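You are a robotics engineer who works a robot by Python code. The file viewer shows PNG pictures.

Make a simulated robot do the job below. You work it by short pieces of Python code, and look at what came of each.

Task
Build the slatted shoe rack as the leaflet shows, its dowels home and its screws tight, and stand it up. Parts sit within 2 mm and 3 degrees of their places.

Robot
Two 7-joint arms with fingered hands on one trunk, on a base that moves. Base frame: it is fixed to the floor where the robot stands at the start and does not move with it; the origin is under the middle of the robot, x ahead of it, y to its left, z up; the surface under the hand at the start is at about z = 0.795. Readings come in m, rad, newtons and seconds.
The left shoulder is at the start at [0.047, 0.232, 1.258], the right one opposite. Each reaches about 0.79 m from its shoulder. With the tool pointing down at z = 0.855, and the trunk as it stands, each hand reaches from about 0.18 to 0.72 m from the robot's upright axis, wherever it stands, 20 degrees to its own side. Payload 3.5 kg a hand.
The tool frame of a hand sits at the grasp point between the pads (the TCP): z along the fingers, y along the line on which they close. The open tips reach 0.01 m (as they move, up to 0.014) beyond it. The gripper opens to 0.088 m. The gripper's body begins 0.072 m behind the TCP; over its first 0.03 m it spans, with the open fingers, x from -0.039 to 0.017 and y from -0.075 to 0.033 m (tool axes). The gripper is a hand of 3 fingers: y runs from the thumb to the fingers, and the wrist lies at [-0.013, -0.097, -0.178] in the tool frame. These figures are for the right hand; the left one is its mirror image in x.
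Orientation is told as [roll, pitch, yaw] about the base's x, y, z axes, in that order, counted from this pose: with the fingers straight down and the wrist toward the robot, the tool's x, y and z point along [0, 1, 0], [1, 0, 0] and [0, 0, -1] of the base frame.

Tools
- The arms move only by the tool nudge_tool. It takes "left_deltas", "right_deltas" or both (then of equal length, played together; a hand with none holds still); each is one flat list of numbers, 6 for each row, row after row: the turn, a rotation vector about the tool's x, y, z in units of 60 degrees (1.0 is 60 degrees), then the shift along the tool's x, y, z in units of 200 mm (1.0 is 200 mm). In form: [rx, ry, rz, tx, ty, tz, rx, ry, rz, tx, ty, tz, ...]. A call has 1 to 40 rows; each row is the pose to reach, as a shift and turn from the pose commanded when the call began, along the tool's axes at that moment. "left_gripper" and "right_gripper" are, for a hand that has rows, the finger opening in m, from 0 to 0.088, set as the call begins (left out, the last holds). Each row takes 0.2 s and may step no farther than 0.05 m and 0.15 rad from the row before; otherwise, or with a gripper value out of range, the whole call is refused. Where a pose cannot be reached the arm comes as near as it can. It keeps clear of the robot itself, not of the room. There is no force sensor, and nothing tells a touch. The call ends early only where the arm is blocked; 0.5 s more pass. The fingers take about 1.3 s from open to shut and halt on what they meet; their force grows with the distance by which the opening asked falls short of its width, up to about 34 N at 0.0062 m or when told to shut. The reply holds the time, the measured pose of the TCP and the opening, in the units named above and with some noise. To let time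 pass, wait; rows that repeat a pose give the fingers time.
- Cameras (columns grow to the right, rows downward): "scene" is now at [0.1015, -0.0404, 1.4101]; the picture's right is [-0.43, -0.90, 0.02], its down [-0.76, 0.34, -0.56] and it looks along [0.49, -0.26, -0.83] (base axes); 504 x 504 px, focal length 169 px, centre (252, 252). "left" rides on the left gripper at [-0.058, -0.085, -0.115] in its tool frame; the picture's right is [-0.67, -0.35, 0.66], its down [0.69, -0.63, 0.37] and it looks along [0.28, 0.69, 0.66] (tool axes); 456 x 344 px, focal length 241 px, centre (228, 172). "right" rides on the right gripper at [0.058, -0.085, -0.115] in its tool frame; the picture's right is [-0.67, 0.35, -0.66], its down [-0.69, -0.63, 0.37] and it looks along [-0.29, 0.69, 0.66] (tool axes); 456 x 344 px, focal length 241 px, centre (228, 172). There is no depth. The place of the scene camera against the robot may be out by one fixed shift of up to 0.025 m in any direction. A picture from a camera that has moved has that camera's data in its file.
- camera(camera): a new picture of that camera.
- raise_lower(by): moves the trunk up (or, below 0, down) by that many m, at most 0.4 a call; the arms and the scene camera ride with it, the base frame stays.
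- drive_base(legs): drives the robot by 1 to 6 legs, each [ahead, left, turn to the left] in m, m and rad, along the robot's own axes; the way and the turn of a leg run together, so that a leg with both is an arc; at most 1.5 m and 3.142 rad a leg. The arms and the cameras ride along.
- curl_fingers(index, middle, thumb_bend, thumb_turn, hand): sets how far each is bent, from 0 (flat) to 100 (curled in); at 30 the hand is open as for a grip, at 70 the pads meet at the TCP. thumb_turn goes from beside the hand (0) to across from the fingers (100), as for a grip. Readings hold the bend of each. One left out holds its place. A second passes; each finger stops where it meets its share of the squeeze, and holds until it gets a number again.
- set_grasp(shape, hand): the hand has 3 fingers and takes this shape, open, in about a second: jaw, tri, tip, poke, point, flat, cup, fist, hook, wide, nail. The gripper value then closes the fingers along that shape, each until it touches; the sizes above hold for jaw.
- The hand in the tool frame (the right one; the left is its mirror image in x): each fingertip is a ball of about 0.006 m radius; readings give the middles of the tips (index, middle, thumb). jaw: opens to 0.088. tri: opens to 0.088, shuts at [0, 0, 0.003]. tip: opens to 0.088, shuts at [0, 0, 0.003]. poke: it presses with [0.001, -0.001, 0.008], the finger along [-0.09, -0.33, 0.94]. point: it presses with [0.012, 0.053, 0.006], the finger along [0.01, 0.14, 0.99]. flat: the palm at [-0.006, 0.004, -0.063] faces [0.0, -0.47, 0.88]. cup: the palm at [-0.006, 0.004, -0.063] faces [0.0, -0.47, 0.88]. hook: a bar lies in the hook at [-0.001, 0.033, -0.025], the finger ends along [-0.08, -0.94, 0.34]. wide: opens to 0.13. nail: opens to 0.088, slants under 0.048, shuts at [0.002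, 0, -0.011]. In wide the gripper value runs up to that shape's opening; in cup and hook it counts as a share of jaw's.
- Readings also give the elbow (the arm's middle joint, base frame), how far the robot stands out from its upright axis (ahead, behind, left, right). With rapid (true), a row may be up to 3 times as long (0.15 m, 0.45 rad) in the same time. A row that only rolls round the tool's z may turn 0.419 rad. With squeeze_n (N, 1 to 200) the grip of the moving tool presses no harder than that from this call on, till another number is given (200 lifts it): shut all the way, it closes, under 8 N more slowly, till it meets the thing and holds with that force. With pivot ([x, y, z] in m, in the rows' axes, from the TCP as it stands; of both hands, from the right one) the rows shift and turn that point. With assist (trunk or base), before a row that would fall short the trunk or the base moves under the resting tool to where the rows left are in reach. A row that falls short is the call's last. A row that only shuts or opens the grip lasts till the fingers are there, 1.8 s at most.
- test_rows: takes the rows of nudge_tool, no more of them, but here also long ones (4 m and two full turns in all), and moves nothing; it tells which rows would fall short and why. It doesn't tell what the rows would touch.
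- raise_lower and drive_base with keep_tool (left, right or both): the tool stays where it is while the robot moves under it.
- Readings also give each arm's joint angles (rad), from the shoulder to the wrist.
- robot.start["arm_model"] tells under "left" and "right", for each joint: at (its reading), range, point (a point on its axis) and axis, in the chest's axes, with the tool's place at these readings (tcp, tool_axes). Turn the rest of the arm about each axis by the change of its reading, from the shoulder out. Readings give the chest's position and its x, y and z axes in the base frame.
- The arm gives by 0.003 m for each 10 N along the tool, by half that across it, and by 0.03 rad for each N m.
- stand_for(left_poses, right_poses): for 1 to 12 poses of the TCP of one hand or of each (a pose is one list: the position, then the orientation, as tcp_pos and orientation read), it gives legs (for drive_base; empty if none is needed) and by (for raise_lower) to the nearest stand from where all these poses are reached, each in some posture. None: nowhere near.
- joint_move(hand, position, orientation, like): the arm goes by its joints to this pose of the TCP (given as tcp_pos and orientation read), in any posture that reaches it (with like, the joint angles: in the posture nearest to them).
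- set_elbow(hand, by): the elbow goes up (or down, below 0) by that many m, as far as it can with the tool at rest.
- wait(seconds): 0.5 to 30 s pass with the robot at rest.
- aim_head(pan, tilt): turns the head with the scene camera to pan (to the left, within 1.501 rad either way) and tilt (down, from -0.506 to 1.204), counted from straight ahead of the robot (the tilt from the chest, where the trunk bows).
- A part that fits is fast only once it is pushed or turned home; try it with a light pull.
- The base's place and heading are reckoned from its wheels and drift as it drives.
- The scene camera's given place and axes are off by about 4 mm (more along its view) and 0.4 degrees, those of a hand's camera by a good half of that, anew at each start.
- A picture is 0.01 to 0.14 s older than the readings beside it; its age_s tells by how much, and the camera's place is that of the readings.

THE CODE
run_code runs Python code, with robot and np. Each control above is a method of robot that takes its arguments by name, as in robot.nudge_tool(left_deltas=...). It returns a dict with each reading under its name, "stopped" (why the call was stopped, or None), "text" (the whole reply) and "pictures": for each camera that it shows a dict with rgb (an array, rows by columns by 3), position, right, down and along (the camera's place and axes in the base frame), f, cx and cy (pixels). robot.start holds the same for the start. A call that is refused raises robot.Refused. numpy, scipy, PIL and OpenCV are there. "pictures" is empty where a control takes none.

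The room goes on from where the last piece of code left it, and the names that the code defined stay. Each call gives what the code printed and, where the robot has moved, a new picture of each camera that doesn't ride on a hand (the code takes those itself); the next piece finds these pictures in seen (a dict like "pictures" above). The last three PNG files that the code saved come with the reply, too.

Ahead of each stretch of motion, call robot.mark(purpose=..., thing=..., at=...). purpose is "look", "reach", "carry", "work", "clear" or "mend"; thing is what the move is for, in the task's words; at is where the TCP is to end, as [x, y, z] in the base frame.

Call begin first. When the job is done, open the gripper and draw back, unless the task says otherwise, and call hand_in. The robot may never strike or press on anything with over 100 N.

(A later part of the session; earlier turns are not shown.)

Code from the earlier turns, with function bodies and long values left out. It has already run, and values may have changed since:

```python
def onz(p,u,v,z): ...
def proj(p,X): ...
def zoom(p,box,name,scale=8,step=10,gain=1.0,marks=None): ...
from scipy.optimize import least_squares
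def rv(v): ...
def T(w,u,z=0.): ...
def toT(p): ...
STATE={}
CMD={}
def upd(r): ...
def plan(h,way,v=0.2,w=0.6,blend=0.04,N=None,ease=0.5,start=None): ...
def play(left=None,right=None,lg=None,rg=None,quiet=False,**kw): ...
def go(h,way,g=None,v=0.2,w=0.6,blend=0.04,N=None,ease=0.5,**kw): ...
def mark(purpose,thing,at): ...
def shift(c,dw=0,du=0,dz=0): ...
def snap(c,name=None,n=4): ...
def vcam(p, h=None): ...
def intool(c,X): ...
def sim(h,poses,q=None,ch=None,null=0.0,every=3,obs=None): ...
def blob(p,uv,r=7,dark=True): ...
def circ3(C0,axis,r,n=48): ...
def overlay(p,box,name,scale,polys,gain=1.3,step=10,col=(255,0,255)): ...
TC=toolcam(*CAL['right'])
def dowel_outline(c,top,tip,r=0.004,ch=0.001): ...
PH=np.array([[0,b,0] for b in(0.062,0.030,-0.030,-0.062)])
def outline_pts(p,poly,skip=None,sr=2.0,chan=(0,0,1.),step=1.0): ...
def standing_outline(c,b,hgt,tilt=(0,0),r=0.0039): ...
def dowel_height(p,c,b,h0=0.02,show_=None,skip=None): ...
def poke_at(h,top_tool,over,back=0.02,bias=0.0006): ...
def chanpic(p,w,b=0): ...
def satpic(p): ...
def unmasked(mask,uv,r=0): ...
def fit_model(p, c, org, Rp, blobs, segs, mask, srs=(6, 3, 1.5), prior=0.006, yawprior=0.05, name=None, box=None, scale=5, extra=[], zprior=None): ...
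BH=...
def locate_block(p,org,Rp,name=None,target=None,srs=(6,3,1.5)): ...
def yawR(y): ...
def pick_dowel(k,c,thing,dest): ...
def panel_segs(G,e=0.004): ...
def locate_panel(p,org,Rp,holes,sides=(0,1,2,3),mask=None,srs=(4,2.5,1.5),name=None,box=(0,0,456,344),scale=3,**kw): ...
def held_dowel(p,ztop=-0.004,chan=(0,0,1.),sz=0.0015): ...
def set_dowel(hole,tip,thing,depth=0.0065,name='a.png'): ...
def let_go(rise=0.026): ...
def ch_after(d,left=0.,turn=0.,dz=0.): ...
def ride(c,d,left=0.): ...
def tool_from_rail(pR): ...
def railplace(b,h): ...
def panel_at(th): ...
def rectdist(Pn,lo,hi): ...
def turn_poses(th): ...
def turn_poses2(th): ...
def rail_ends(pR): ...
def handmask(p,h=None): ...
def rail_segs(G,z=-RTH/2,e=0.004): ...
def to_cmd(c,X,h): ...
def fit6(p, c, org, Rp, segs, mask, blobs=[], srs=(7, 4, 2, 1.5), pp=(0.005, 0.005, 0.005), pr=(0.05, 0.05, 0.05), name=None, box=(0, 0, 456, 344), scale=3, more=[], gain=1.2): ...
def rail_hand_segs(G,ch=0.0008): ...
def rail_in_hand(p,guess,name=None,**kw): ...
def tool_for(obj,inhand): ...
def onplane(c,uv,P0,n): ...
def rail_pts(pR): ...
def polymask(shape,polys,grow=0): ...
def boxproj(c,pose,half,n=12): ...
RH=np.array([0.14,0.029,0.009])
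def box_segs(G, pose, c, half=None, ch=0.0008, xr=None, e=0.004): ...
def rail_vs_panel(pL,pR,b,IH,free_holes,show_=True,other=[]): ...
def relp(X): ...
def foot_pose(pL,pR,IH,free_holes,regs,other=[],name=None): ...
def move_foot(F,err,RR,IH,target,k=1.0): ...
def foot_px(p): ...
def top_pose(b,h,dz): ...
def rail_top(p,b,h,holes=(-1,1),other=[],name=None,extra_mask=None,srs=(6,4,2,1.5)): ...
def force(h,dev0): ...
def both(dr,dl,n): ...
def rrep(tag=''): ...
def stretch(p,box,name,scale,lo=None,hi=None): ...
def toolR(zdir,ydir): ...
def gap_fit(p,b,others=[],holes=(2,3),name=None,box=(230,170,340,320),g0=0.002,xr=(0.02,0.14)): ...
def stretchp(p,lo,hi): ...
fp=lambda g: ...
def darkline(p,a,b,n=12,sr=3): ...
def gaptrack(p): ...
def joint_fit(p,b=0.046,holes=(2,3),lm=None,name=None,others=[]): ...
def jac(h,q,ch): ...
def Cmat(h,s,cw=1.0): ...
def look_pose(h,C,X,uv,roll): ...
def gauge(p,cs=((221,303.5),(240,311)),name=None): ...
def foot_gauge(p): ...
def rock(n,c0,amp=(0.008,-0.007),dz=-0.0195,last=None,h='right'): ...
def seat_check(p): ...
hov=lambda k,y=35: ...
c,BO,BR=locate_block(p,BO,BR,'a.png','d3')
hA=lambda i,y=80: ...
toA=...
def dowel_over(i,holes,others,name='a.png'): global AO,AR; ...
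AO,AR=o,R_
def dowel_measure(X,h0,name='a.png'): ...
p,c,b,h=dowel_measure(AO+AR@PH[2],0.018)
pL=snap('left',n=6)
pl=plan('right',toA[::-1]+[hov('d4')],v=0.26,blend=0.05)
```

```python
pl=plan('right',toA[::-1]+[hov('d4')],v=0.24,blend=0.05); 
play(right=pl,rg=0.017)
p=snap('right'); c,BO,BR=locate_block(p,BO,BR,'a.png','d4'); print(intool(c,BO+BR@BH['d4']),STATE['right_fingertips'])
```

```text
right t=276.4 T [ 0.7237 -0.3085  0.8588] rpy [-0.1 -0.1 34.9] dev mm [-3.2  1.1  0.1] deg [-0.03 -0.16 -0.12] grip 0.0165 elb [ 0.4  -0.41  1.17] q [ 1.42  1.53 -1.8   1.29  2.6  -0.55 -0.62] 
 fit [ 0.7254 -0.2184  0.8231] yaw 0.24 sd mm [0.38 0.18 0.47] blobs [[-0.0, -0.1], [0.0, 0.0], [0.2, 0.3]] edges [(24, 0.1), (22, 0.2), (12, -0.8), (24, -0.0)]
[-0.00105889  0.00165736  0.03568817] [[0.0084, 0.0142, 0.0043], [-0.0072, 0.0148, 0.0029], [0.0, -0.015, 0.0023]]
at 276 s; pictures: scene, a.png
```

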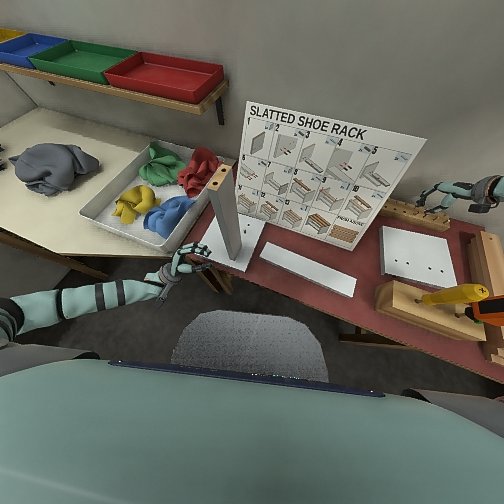

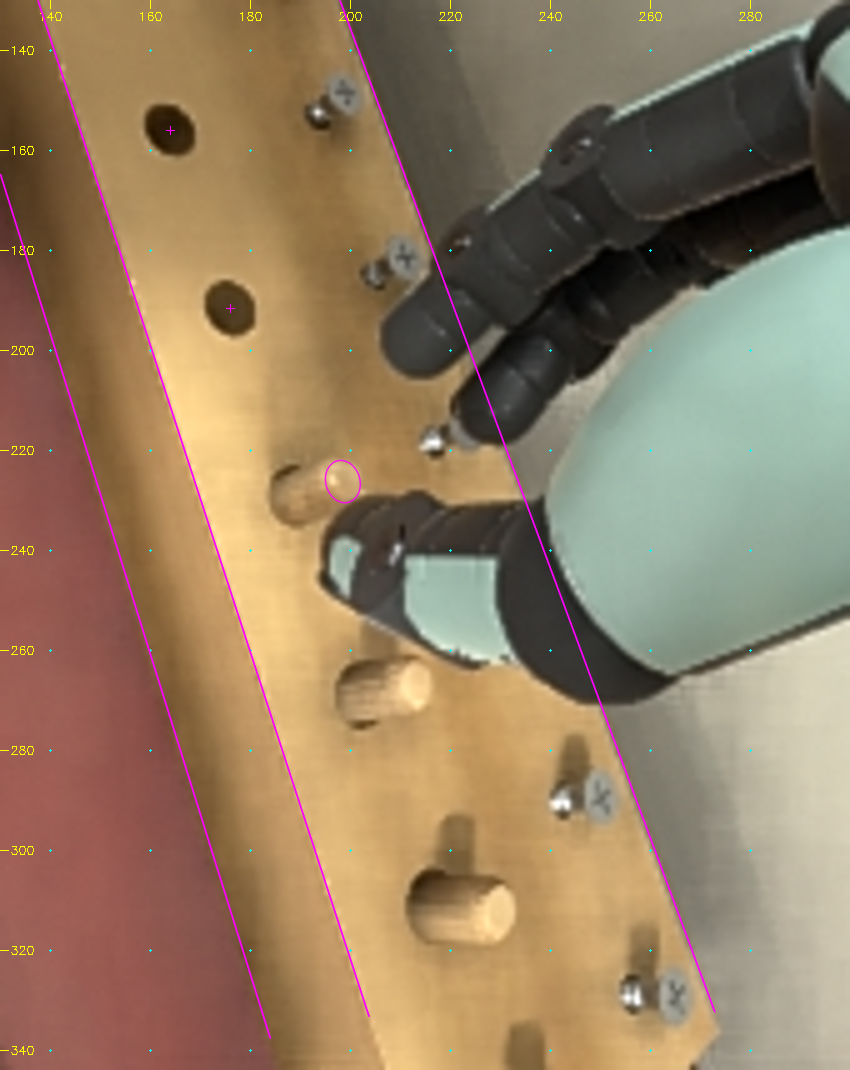

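```python
p=pick_dowel('d4',c,'dowel 4',hA(3)[0])
top,tip,E=held_dowel(p)
overlay(p,(160,190,250,270),'a.png',8,[dowel_outline(TC,top,tip)],gain=1.5)
```

```text
right t=277.6 T [ 0.7272 -0.3099  0.8336] rpy [-0.1 -0.1 34.9] dev mm [-1.8 -0.2  1.4] deg [-0.03 -0.16 -0.12] grip 0.0165 elb [ 0.4  -0.41  1.15] q [ 1.23  1.47 -1.61  1.22  2.55 -0.55 -0.63] 
right t=278.9 T [ 0.7268 -0.3096  0.8336] rpy [-0.1 -0.1 34.9] dev mm [-2.2  0.1  1.4] deg [-0.03 -0.16 -0.12] grip 0.0 elb [ 0.4  -0.41  1.15] q [ 1.23  1.47 -1.61  1.22  2.55 -0.55 -0.63] 
[[0.0066, -0.0002, 0.003], [-0.0076, 0.0061, 0.0022], [-0.0001, -0.007, 0.0023]]
right t=280.6 T [ 0.7255 -0.31    0.8673] rpy [-0.1 -0.1 34.9] dev mm [-3.5 -0.3  0.1] deg [-0.03 -0.16 -0.12] grip 0.0 elb [ 0.39 -0.41  1.17] q [ 1.31  1.53 -1.63  1.28  2.5  -0.61 -0.53] 
[[0.0075, 0.0007, 0.0033], [-0.0084, 0.0069, 0.004], [0.0, -0.0063, 0.0037]]
 dowel top [-0.0007  0.0007 -0.0062] tip [ 0.0009 -0.0012  0.0237] n 7 rms 0.17
at 281 s; pictures: scene, a.png
```

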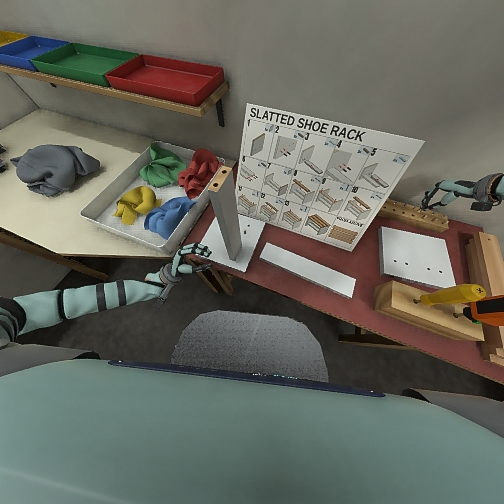

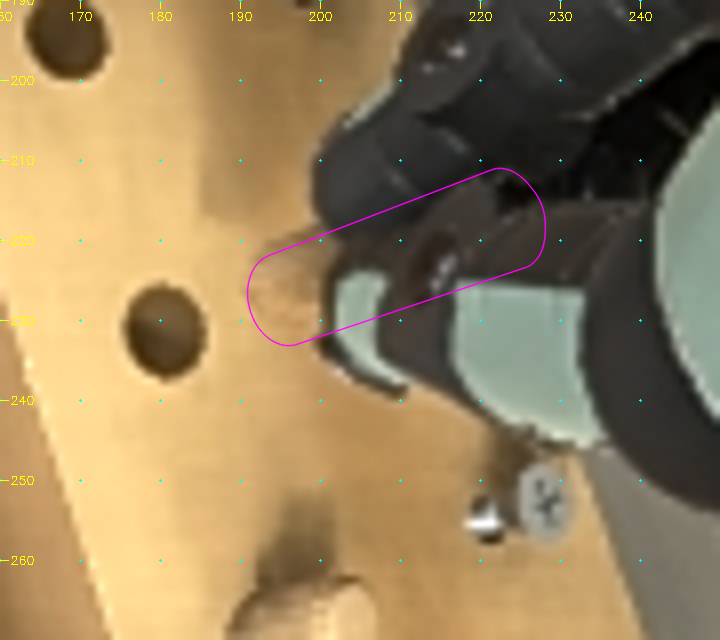

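```python
pl=plan('right',toA[:3]+[(T(0.485,0.13,0.885),yawR(76)),hA(3)],v=0.24,blend=0.05); sim('right',pl,every=5)
play(right=pl)
def dowel_over(i,holes,others,name='a.png',stand=[]):
    p=snap('right'); c=vcam(p); m=handmask(p)|polymask(p['rgb'].shape,[boxproj(c,r_,RH) for r_ in others],6)
    top,tip,E=held_dowel(p); m=m|polymask(m.shape,[dowel_outline(TC,top,tip)],1)
    c,o,R_=locate_panel(p,AO,AR,holes,mask=m,srs=(6,4,2.5,1.5),name=name); X=o+R_@PH[i]; uv,ra=blob(p,proj(c,X),8); hole=intool(c,onz(c,*uv,X[2])); print('hole',intool(c,X).round(4),hole.round(4),STATE['right_fingertips'])
    overlay(p,(150,190,250,290),'b.png',8,[dowel_outline(TC,top,tip),proj(c,circ3(X,[0,0,1],0.004))],gain=1.4)
    return p,c,o,R_,hole,tip
p,c,o,R_,hole,tip=dowel_over(3,[3],[railplace(0.046,0)],name=None)
pL=snap('left',n=6); zoom(pL,(150,230,270,320),'c.png',8,10,1.4)
```

```text
0 [ 0.721 -0.305  0.87 ] e0.000 [ 1.32  1.54 -1.64  1.3   2.48 -0.6  -0.51] m0.38 elb [ 0.39 -0.41  1.17] {'yellow': 0.131, 'orange': 0.069, 'rail1': 0.334, 'leaf': 0.135, 'body': 0.47}
5 [ 0.544 -0.197  0.91 ] e0.000 [ 1.65  1.9  -1.9   2.27  1.29 -0.56  0.74] m0.24 elb [ 0.31 -0.45  1.22] {'yellow': 0.061, 'orange': 0.058, 'rail1': 0.332, 'leaf': 0.029, 'body': 0.262}
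10 [0.485 0.024 0.895] e0.000 [ 1.7   1.23 -1.79  2.3   1.03 -0.79  1.28] m0.21 elb [ 0.46 -0.32  1.2 ] {'yellow': 0.121, 'orange': 0.121, 'rail1': 0.132, 'leaf': 0.072, 'body': 0.182}
15 [0.486 0.19  0.856] e0.000 [ 1.78  0.66 -1.83  1.77  1.3  -0.53  0.82] m0.74 elb [ 0.49 -0.16  1.18] {'yellow': 0.153, 'orange': 0.181, 'rail1': 0.031, 'leaf': 0.052, 'body': 0.244}
right t=284.8 T [0.4865 0.1905 0.8549] rpy [-0.1 -0.1 79.8] dev mm [ 0.2  0.5 -1. ] deg [ 0.05 -0.07 -0.2 ] grip 0.0 elb [ 0.49 -0.17  1.16] q [ 1.71  0.68 -1.73  1.78  1.31 -0.62  0.8 ] 
 dowel top [-0.0009  0.0015 -0.0059] tip [0.0026 0.0017 0.0239] n 32 rms 0.26
 fit [0.4248 0.1881 0.813 ] yaw 91.84 sd mm [0.27 0.09 0.22] blobs [] edges [(24, -0.0), (24, -0.0), (10, 0.0)]
hole [-0.0002 -0.0003  0.0419] [-0.0002 -0.0001  0.0419] [[0.0069, -0.0008, 0.0027], [-0.0076, 0.0058, 0.003], [0.0004, -0.0053, 0.0029]]
at 285 s; pictures: scene, b.png, c.png
```

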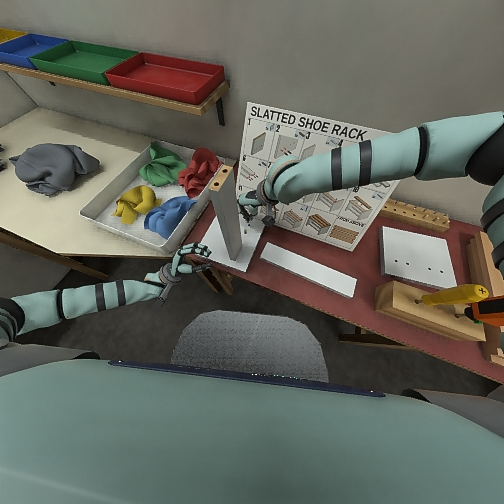

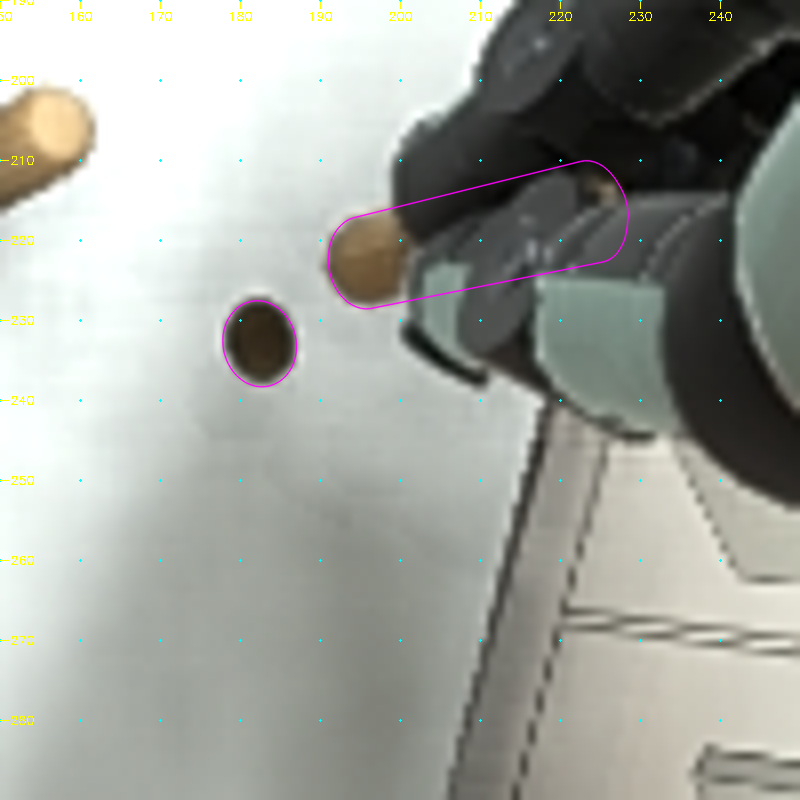

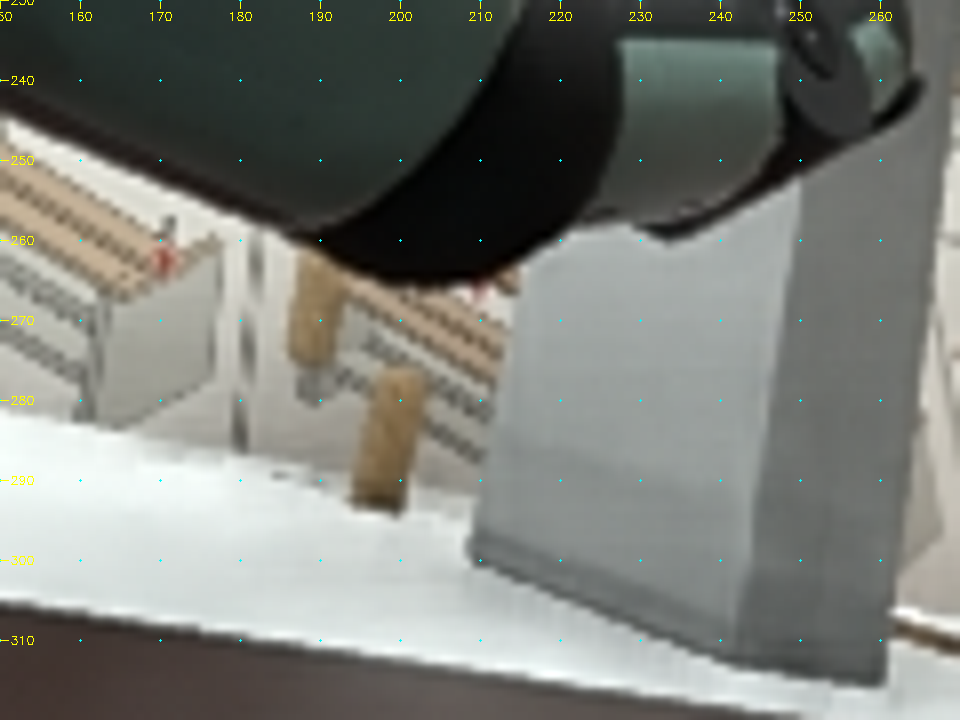

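```python
cL=vcam(pL); X2=o+R_@PH[2]; X3=o+R_@PH[3]
print('L proj',proj(cL,np.array([X2,X2+[0,0,0.0173],X3,X3+[0,0,0.017]])).round(1))
tipW=c['tool'][0]+c['tool'][1]@tip; topW=c['tool'][0]+c['tool'][1]@held_dowel(p)[0]; print('tip/top in L',proj(cL,np.array([tipW,topW])).round(1))
zoom(pL,(175,255,210,300),'c.png',22,5,1.5)
```

```text
L proj [[197.8 292.3]
 [201.6 275.5]
 [187.8 288.4]
 [191.4 273.4]]
 dowel top [-0.0009  0.0015 -0.0059] tip [0.0026 0.0017 0.0239] n 32 rms 0.26
tip/top in L [[190.4 272.2]
 [196.1 247.6]]
at 285 s; pictures: c.png
```

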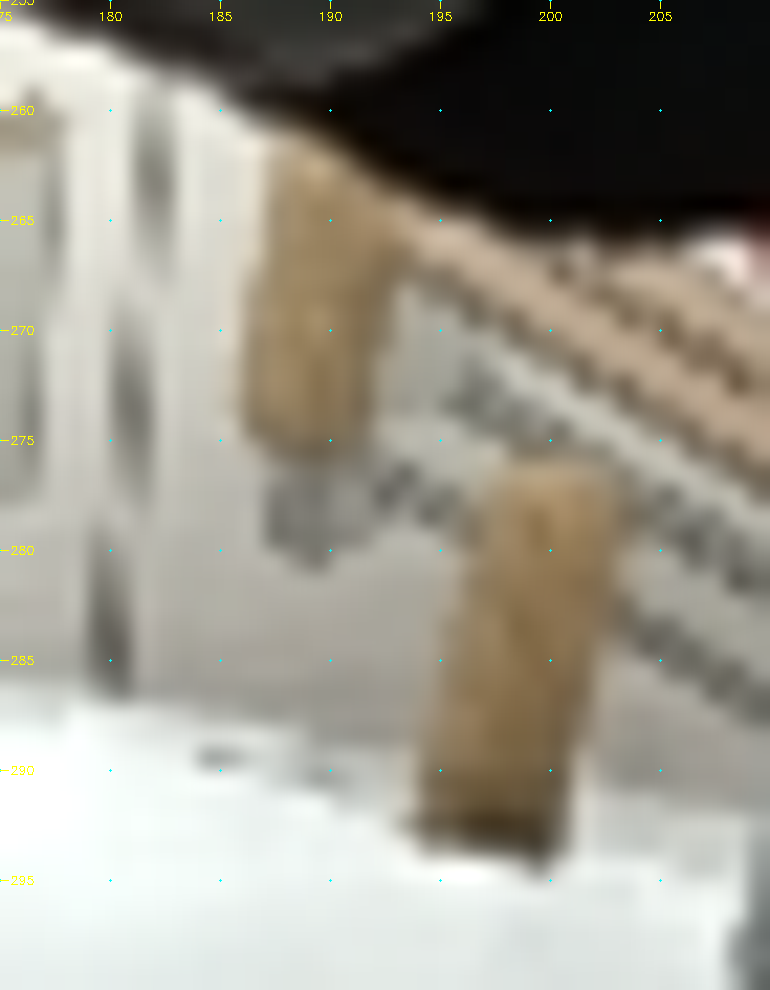

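```python
off=np.array([-0.8,0.85]); uvL=np.array([188.6,275.6])-off; uvR=proj(c,tipW)
s=least_squares(lambda X:np.r_[(proj(cL,X)-uvL)/0.5,(proj(c,X)-uvR)/0.3],tipW,x_scale=1e-3); tip2=intool(c,s.x); print(tip2.round(4),s.fun.round(2),'corr',((hole-tip2)*1e3).round(1),toT(X3-s.x).round(4))
```

```text
[0.0017 0.0031 0.0263] [-1.42 -1.42 -0.53  0.45] corr [-1.9 -3.2 15.7] [ 0.0013 -0.0037 -0.0157]
at 285 s; pictures: none, as the robot has not moved
```

```python
AO,AR=o,R_
c0=CMD['right']; tipx=np.array([0.0017,0.0027,0.0263]); ax=np.array([0.075,0.03,1.]); ax/=np.linalg.norm(ax); M=rv(np.cross(ax,[0,0,1.])); Rn=c0[1]@M
a=(c0[0]+c0[1]@(hole-[0,0,0.003])-Rn@tipx,Rn)
mark('work','dowel 4',a[0]-[0,0,0.0095])
go('right',[a],v=0.03)
p=snap('right'); pL=snap('left',n=6); zoom(pL,(175,255,210,300),'c.png',22,5,1.5); zoom(p,(170,200,230,250),'b.png',12,10,1.4)
```

```text
right t=285.9 T [0.4848 0.1875 0.842 ] rpy [-4.2  1.8 79.7] dev mm [-1.1 -0.5 -1.3] deg [-0.1   0.12 -0.2 ] grip 0.0 elb [ 0.49 -0.16  1.16] q [ 1.7   0.65 -1.74  1.8   1.21 -0.71  0.9 ]
at 286 s; pictures: scene, c.png, b.png
```

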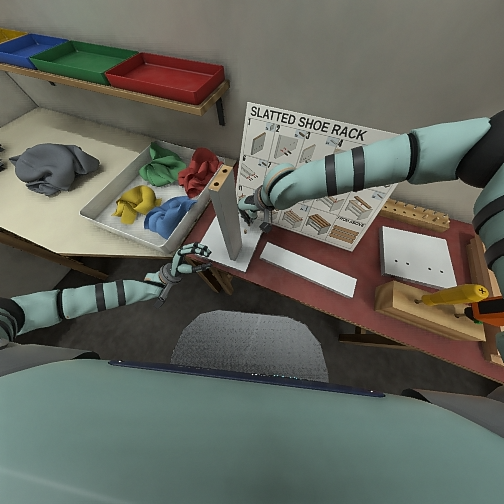

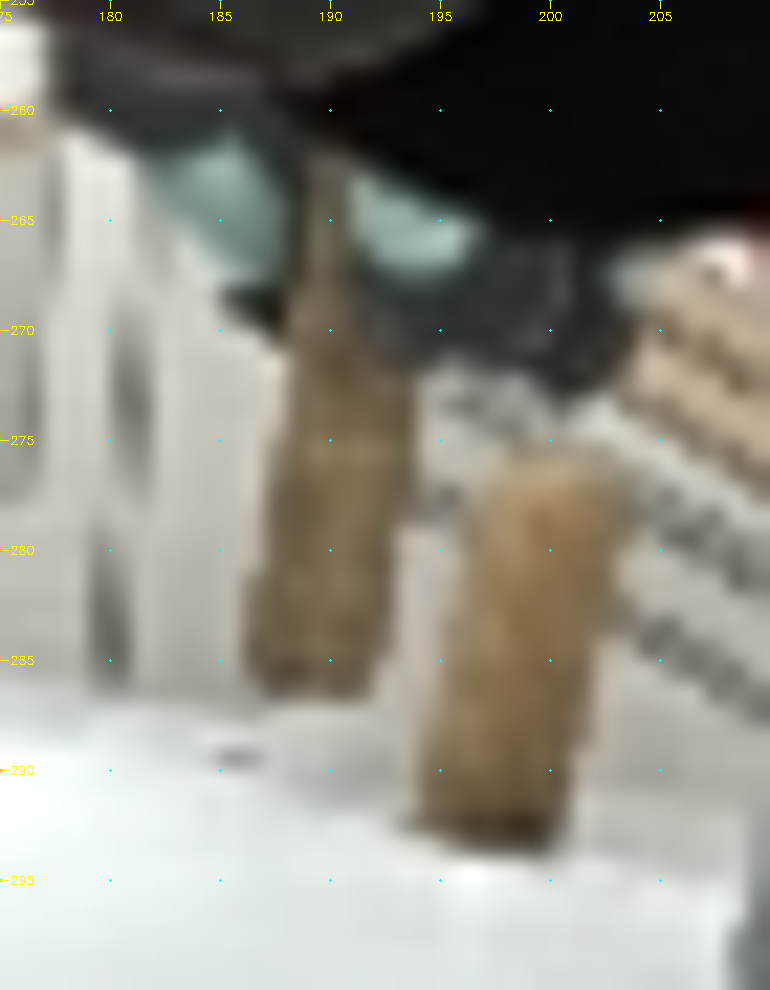

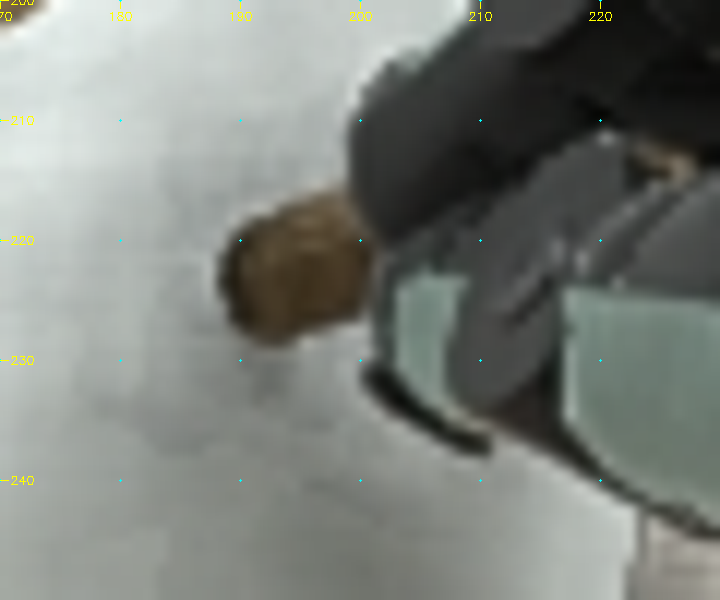

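```python
c0=CMD['right']; a1=shift(c0,dw=-0.0002,du=0.0008,dz=-0.001); a2=shift(a1,dz=-0.0085)
play(right=[a1]+plan('right',[a2],v=0.014,start=a1,ease=0.2)); print(STATE['right_fingertips'])
pL=snap('left',n=6); zoom(pL,(175,255,210,300),'c.png',22,5,1.5)
```

```text
right t=287.3 T [0.4849 0.1895 0.8323] rpy [-4.2  1.8 79.7] dev mm [-0.8  0.8 -1.5] deg [-0.1   0.12 -0.2 ] grip 0.0 elb [ 0.5  -0.16  1.15] q [ 1.68  0.64 -1.74  1.78  1.19 -0.71  0.9 ] 
[[0.0067, -0.0004, 0.0017], [-0.0074, 0.0047, 0.0031], [-0.0002, -0.0027, 0.0016]]
at 287 s; pictures: scene, c.png
```

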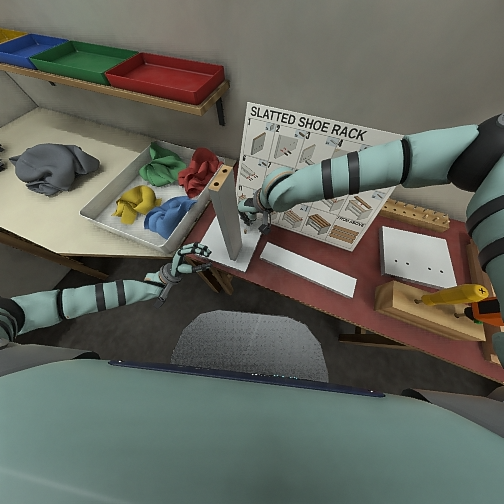

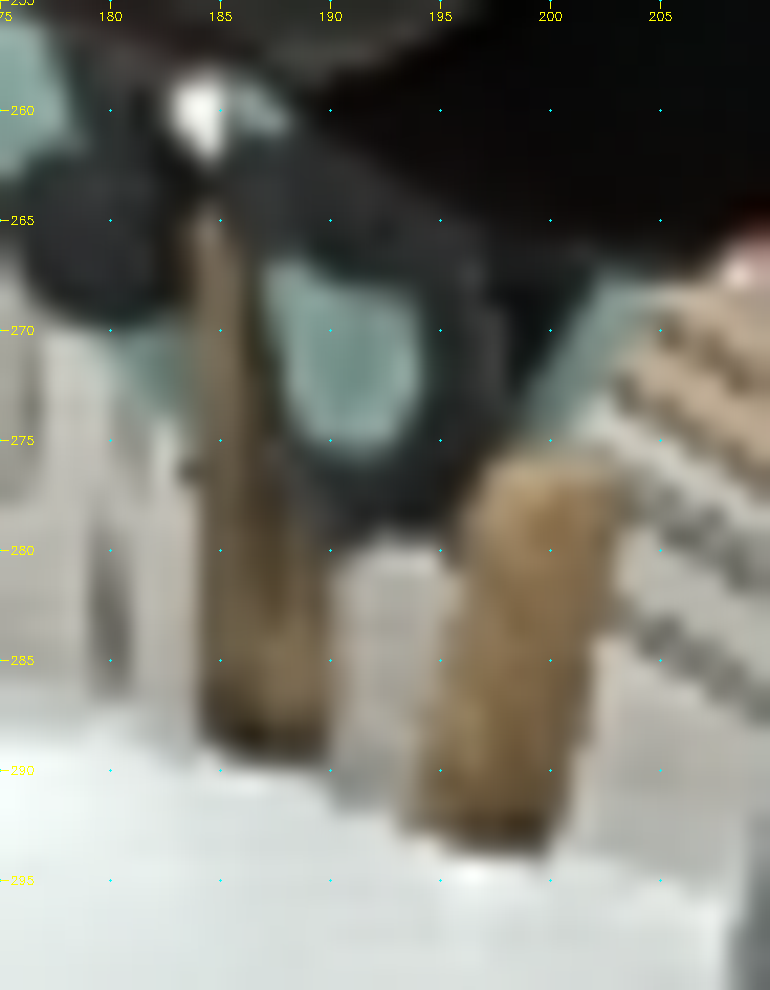

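```python
p=snap('right',n=6); zoom(p,(175,190,250,250),'b.png',12,10,1.8); c=vcam(p)
print(proj(c,np.array([X3,X3+[0,0,0.027]])).round(1), [toT(c['tool'][0]+c['tool'][1]@t-X3).round(4) for t in p['tips']])
zoom(pL,(160,245,215,300),'c.png',16,5,2.0)
```

```text
[[201.  224.4]
 [227.9 217.9]] [array([-0.0084,  0.0001,  0.0172]), array([0.0064, 0.0026, 0.0167]), array([-0.002 , -0.0033,  0.0178])]
at 287 s; pictures: b.png, c.png
```

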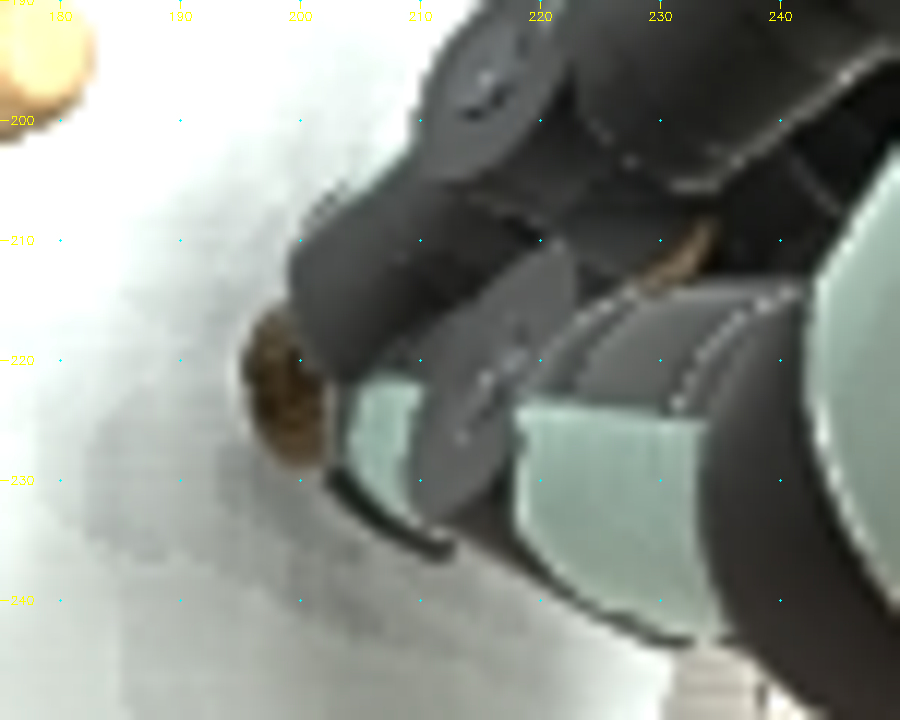

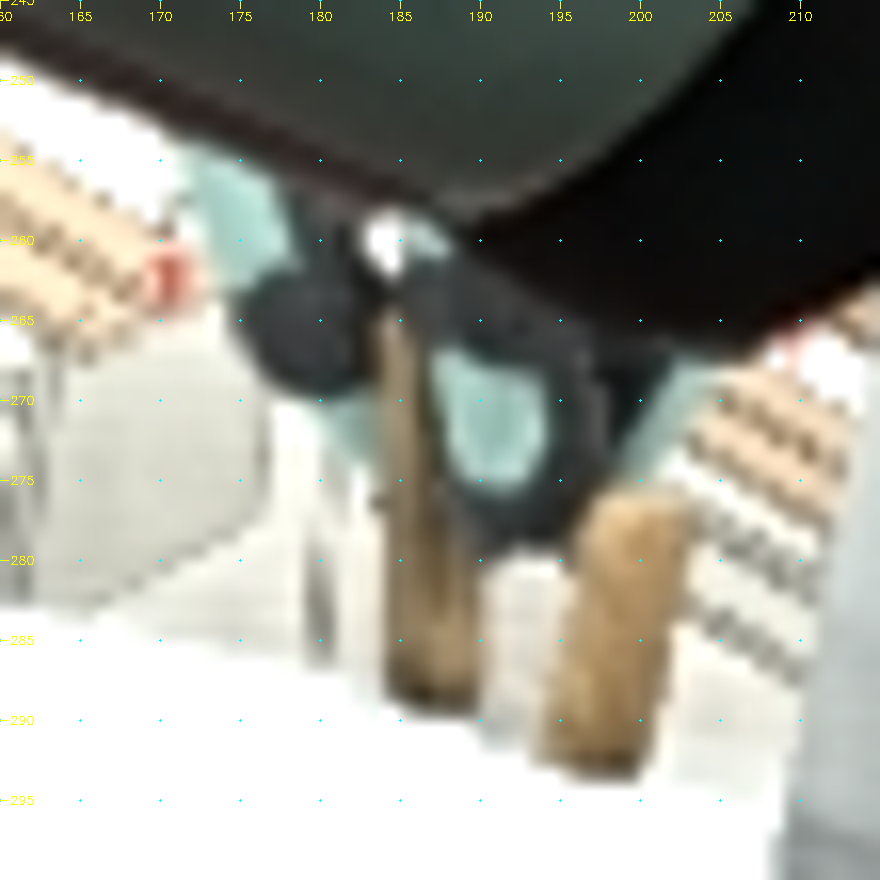

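```python
mark('mend','dowel 4',shift(CMD['right'],du=-0.0045,dz=-0.002)[0])
a1=shift(CMD['right'],du=-0.0043,dz=-0.0003); a2=shift(a1,dz=-0.002)
play(right=plan('right',[a1],N=3)+plan('right',[a2],N=2,start=a1)); print(STATE['right_fingertips'])
p=snap('right',n=6); zoom(p,(175,190,250,250),'b.png',12,10,1.8); pL=snap('left',n=6); zoom(pL,(160,245,215,300),'c.png',16,5,2.0)
```

```text
right t=288.5 T [0.4853 0.1856 0.8327] rpy [-4.2  1.7 79.9] dev mm [-0.3  1.1  1.2] deg [ 0.07  0.09 -0.09] grip 0.0 elb [ 0.5  -0.16  1.14] q [ 1.67  0.65 -1.74  1.79  1.18 -0.71  0.9 ] 
[[0.0067, -0.0004, 0.0017], [-0.0069, 0.0036, 0.0026], [-0.0002, -0.0027, 0.0016]]
at 289 s; pictures: scene, b.png, c.png
```

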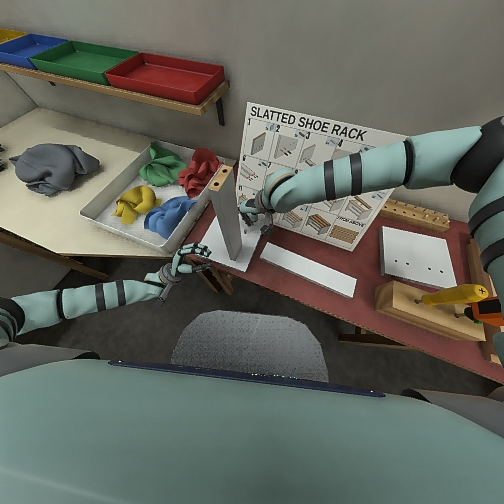

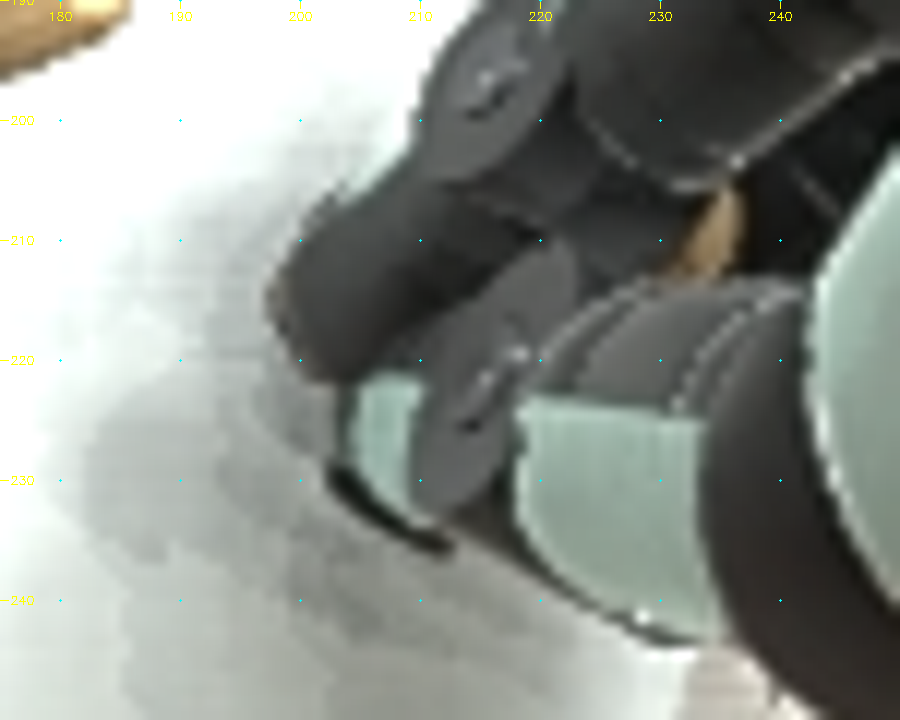

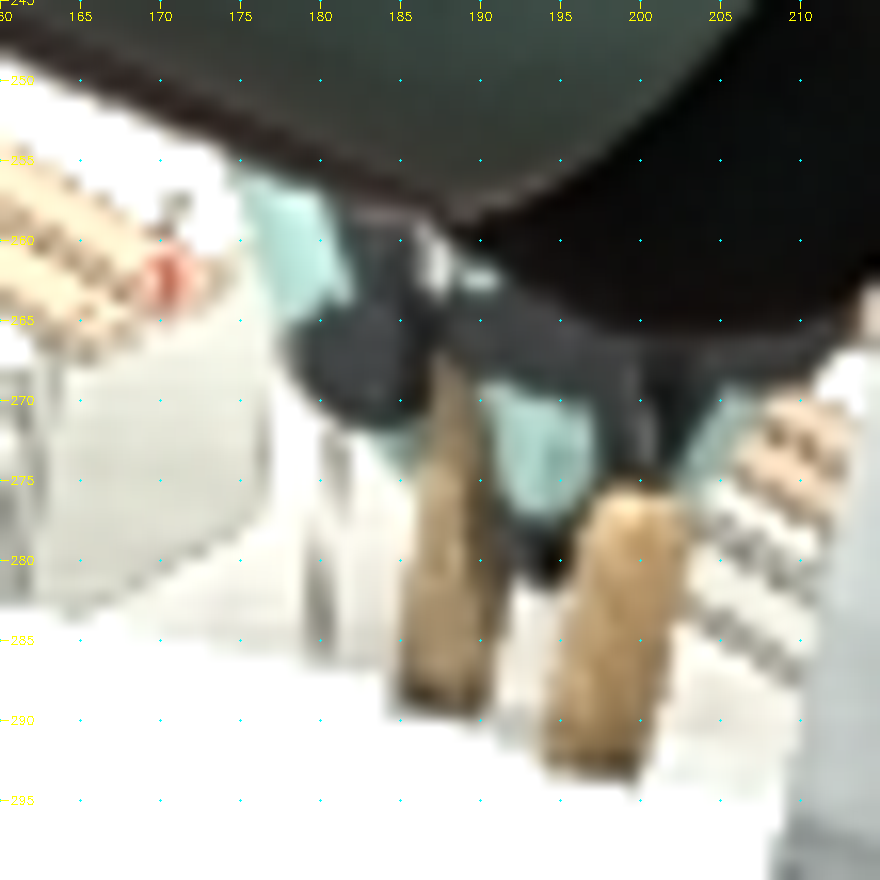

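```python
a1=shift(CMD['right'],du=-0.0025); a2=shift(a1,dz=-0.0015)
play(right=plan('right',[a1],N=2)+plan('right',[a2],N=2,start=a1)); print(STATE['right_fingertips'])
p=snap('right',n=6); zoom(p,(175,190,250,250),'b.png',12,10,1.8); pL=snap('left',n=6); zoom(pL,(160,245,215,300),'c.png',16,5,2.0)
```

```text
right t=289.4 T [0.4856 0.1834 0.8306] rpy [-4.2  1.9 79.9] dev mm [-0.1  1.4  0.6] deg [-0.16  0.13 -0.09] grip 0.0 elb [ 0.5  -0.17  1.15] q [ 1.66  0.65 -1.74  1.8   1.17 -0.71  0.9 ] 
[[0.0067, -0.0004, 0.0017], [-0.0069, 0.0036, 0.0026], [-0.0002, -0.0027, 0.0016]]
at 289 s; pictures: scene, b.png, c.png
```

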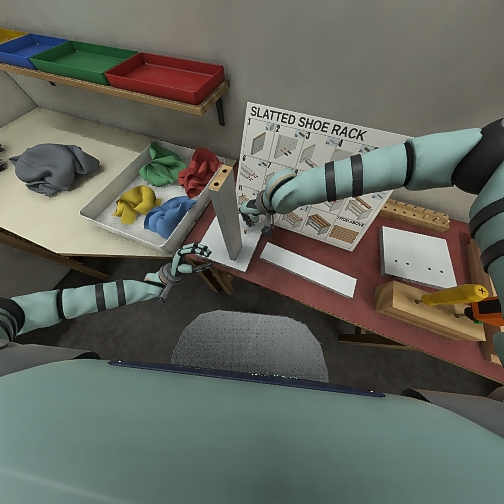

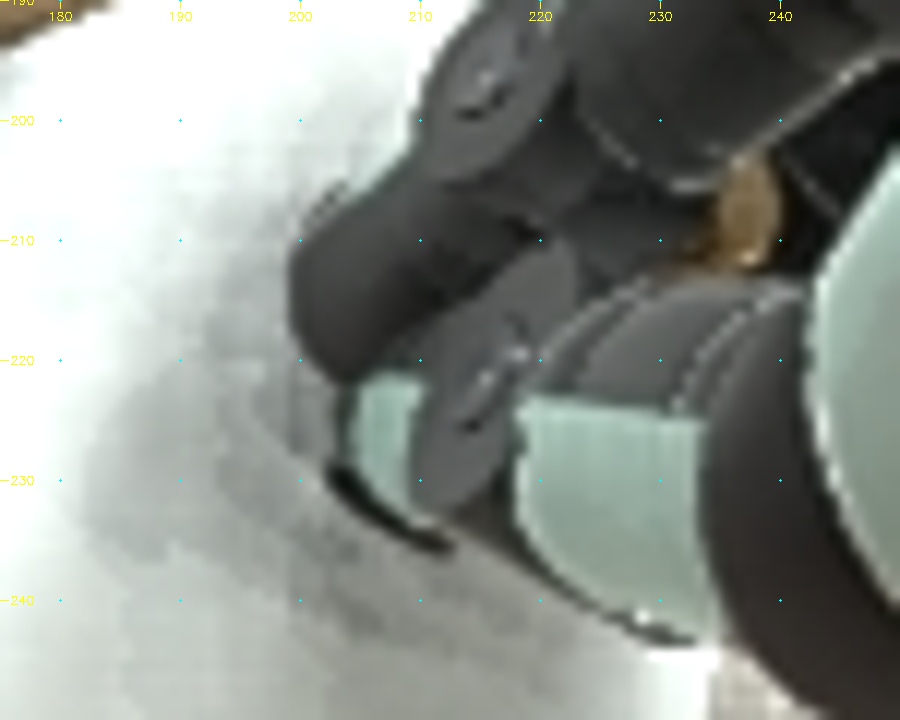

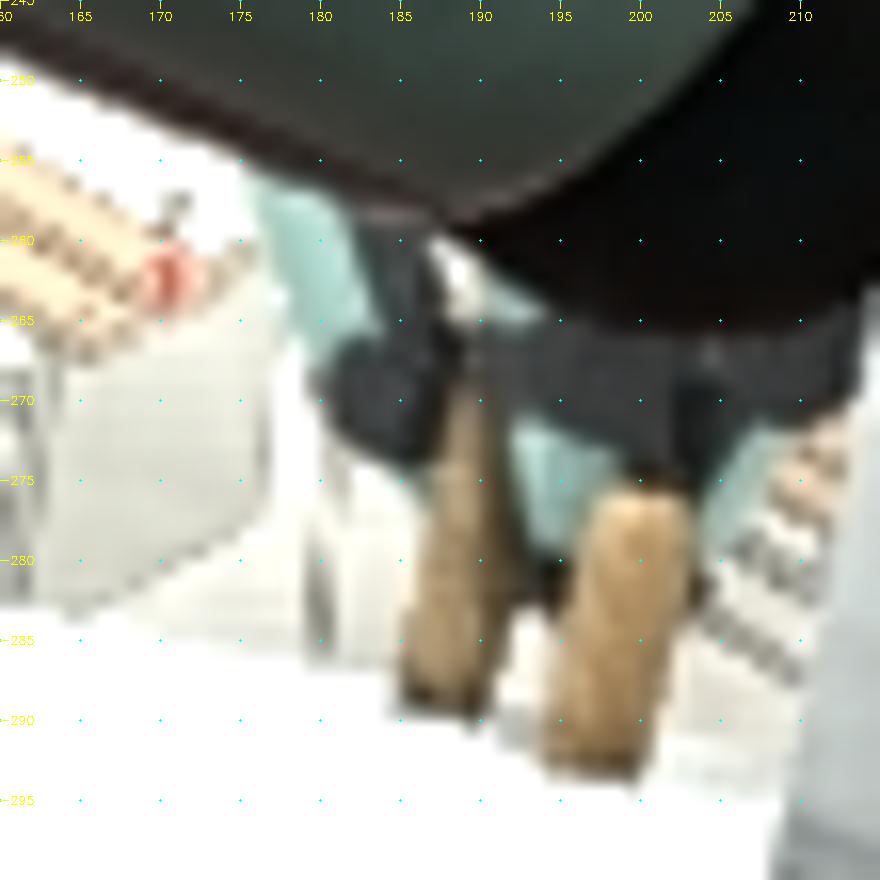

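```python
print(STATE['right_bend'])
r=upd(robot.curl_fingers(middle=56,hand='right')); print(r['right_bend'],r['right_fingertips'],r['stopped'])
p=snap('right',n=6); zoom(p,(175,180,260,250),'b.png',12,10,1.8); pL=snap('left',n=6); zoom(pL,(160,245,215,300),'c.png',16,5,2.0)
```

```text
[71.0, 71.0, 70.0, 100.0]
[71.0, 69.0, 70.0, 100.0] [[0.0071, 0.0004, 0.0029], [-0.0084, 0.0069, 0.0036], [-0.0002, -0.0027, 0.0016]] None
at 294 s; pictures: scene, b.png, c.png
```

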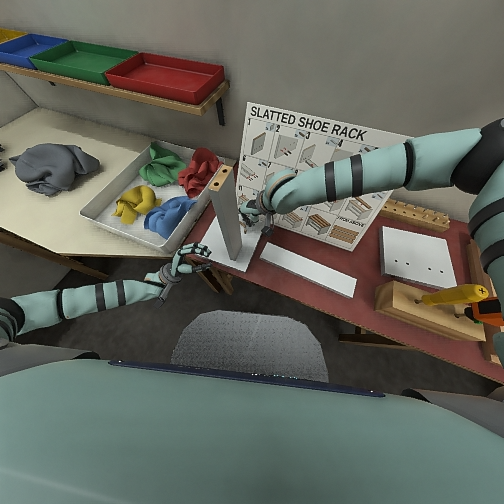

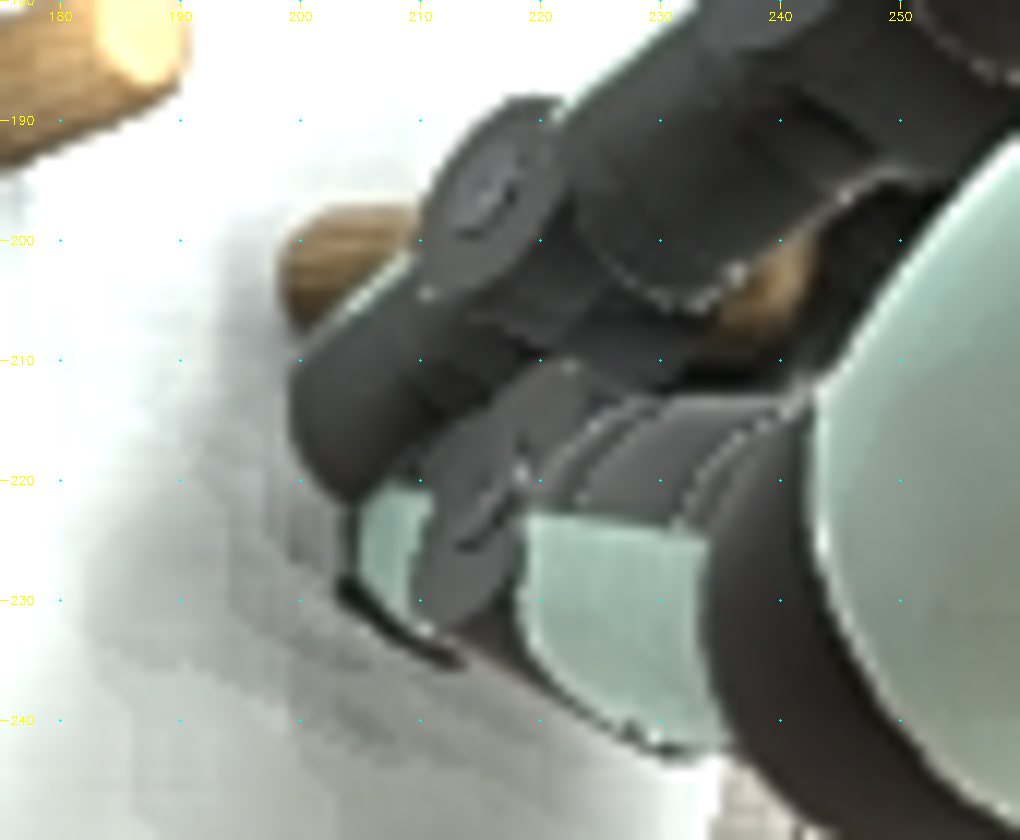

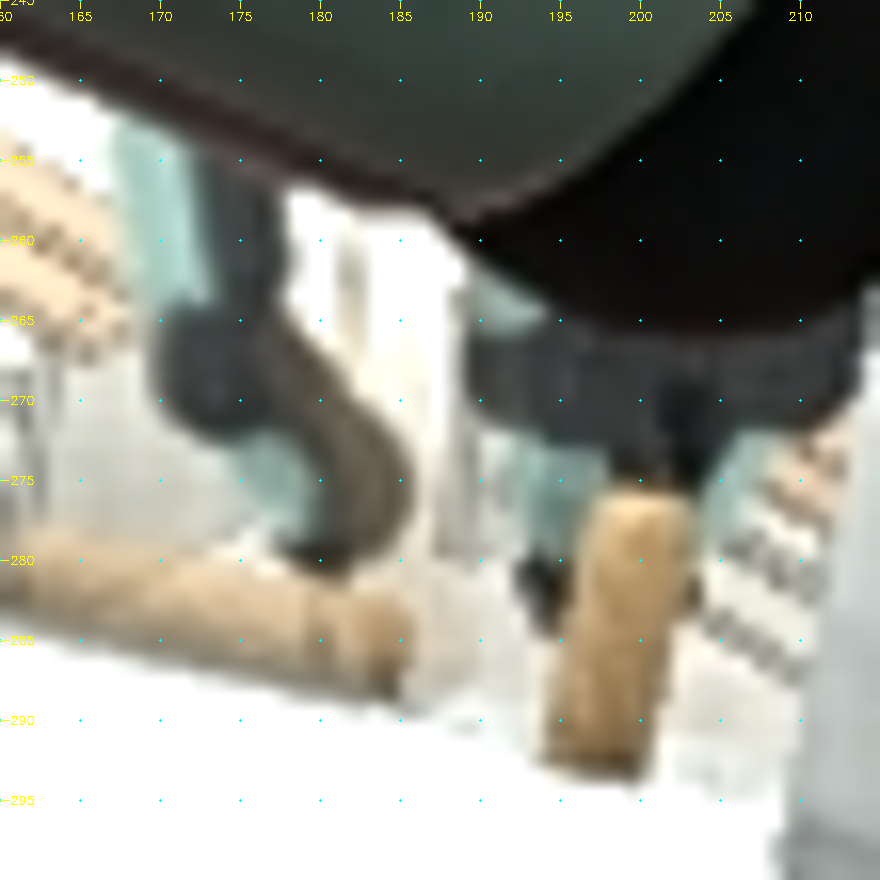

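```python
r=upd(robot.wait(seconds=0.5)); print(r['right_bend'],r['right_fingertips'],r['right_shape'])
p=snap('right',n=6); zoom(p,(100,100,330,344),'b.png',4,20,1.4); pL=snap('left',n=6); zoom(pL,(100,230,240,320),'c.png',7,10,1.5)
pS=snap('scene',n=6); zoom(pS,(185,170,295,280),'a.png',8,10,1.3)
```

```text
[71.0, 56.0, 70.0, 100.0] [[0.0071, 0.0004, 0.0029], [-0.0084, 0.0209, 0.0033], [0.0004, -0.0027, 0.0014]] fingers
at 295 s; pictures: scene, b.png, c.png, a.png
```

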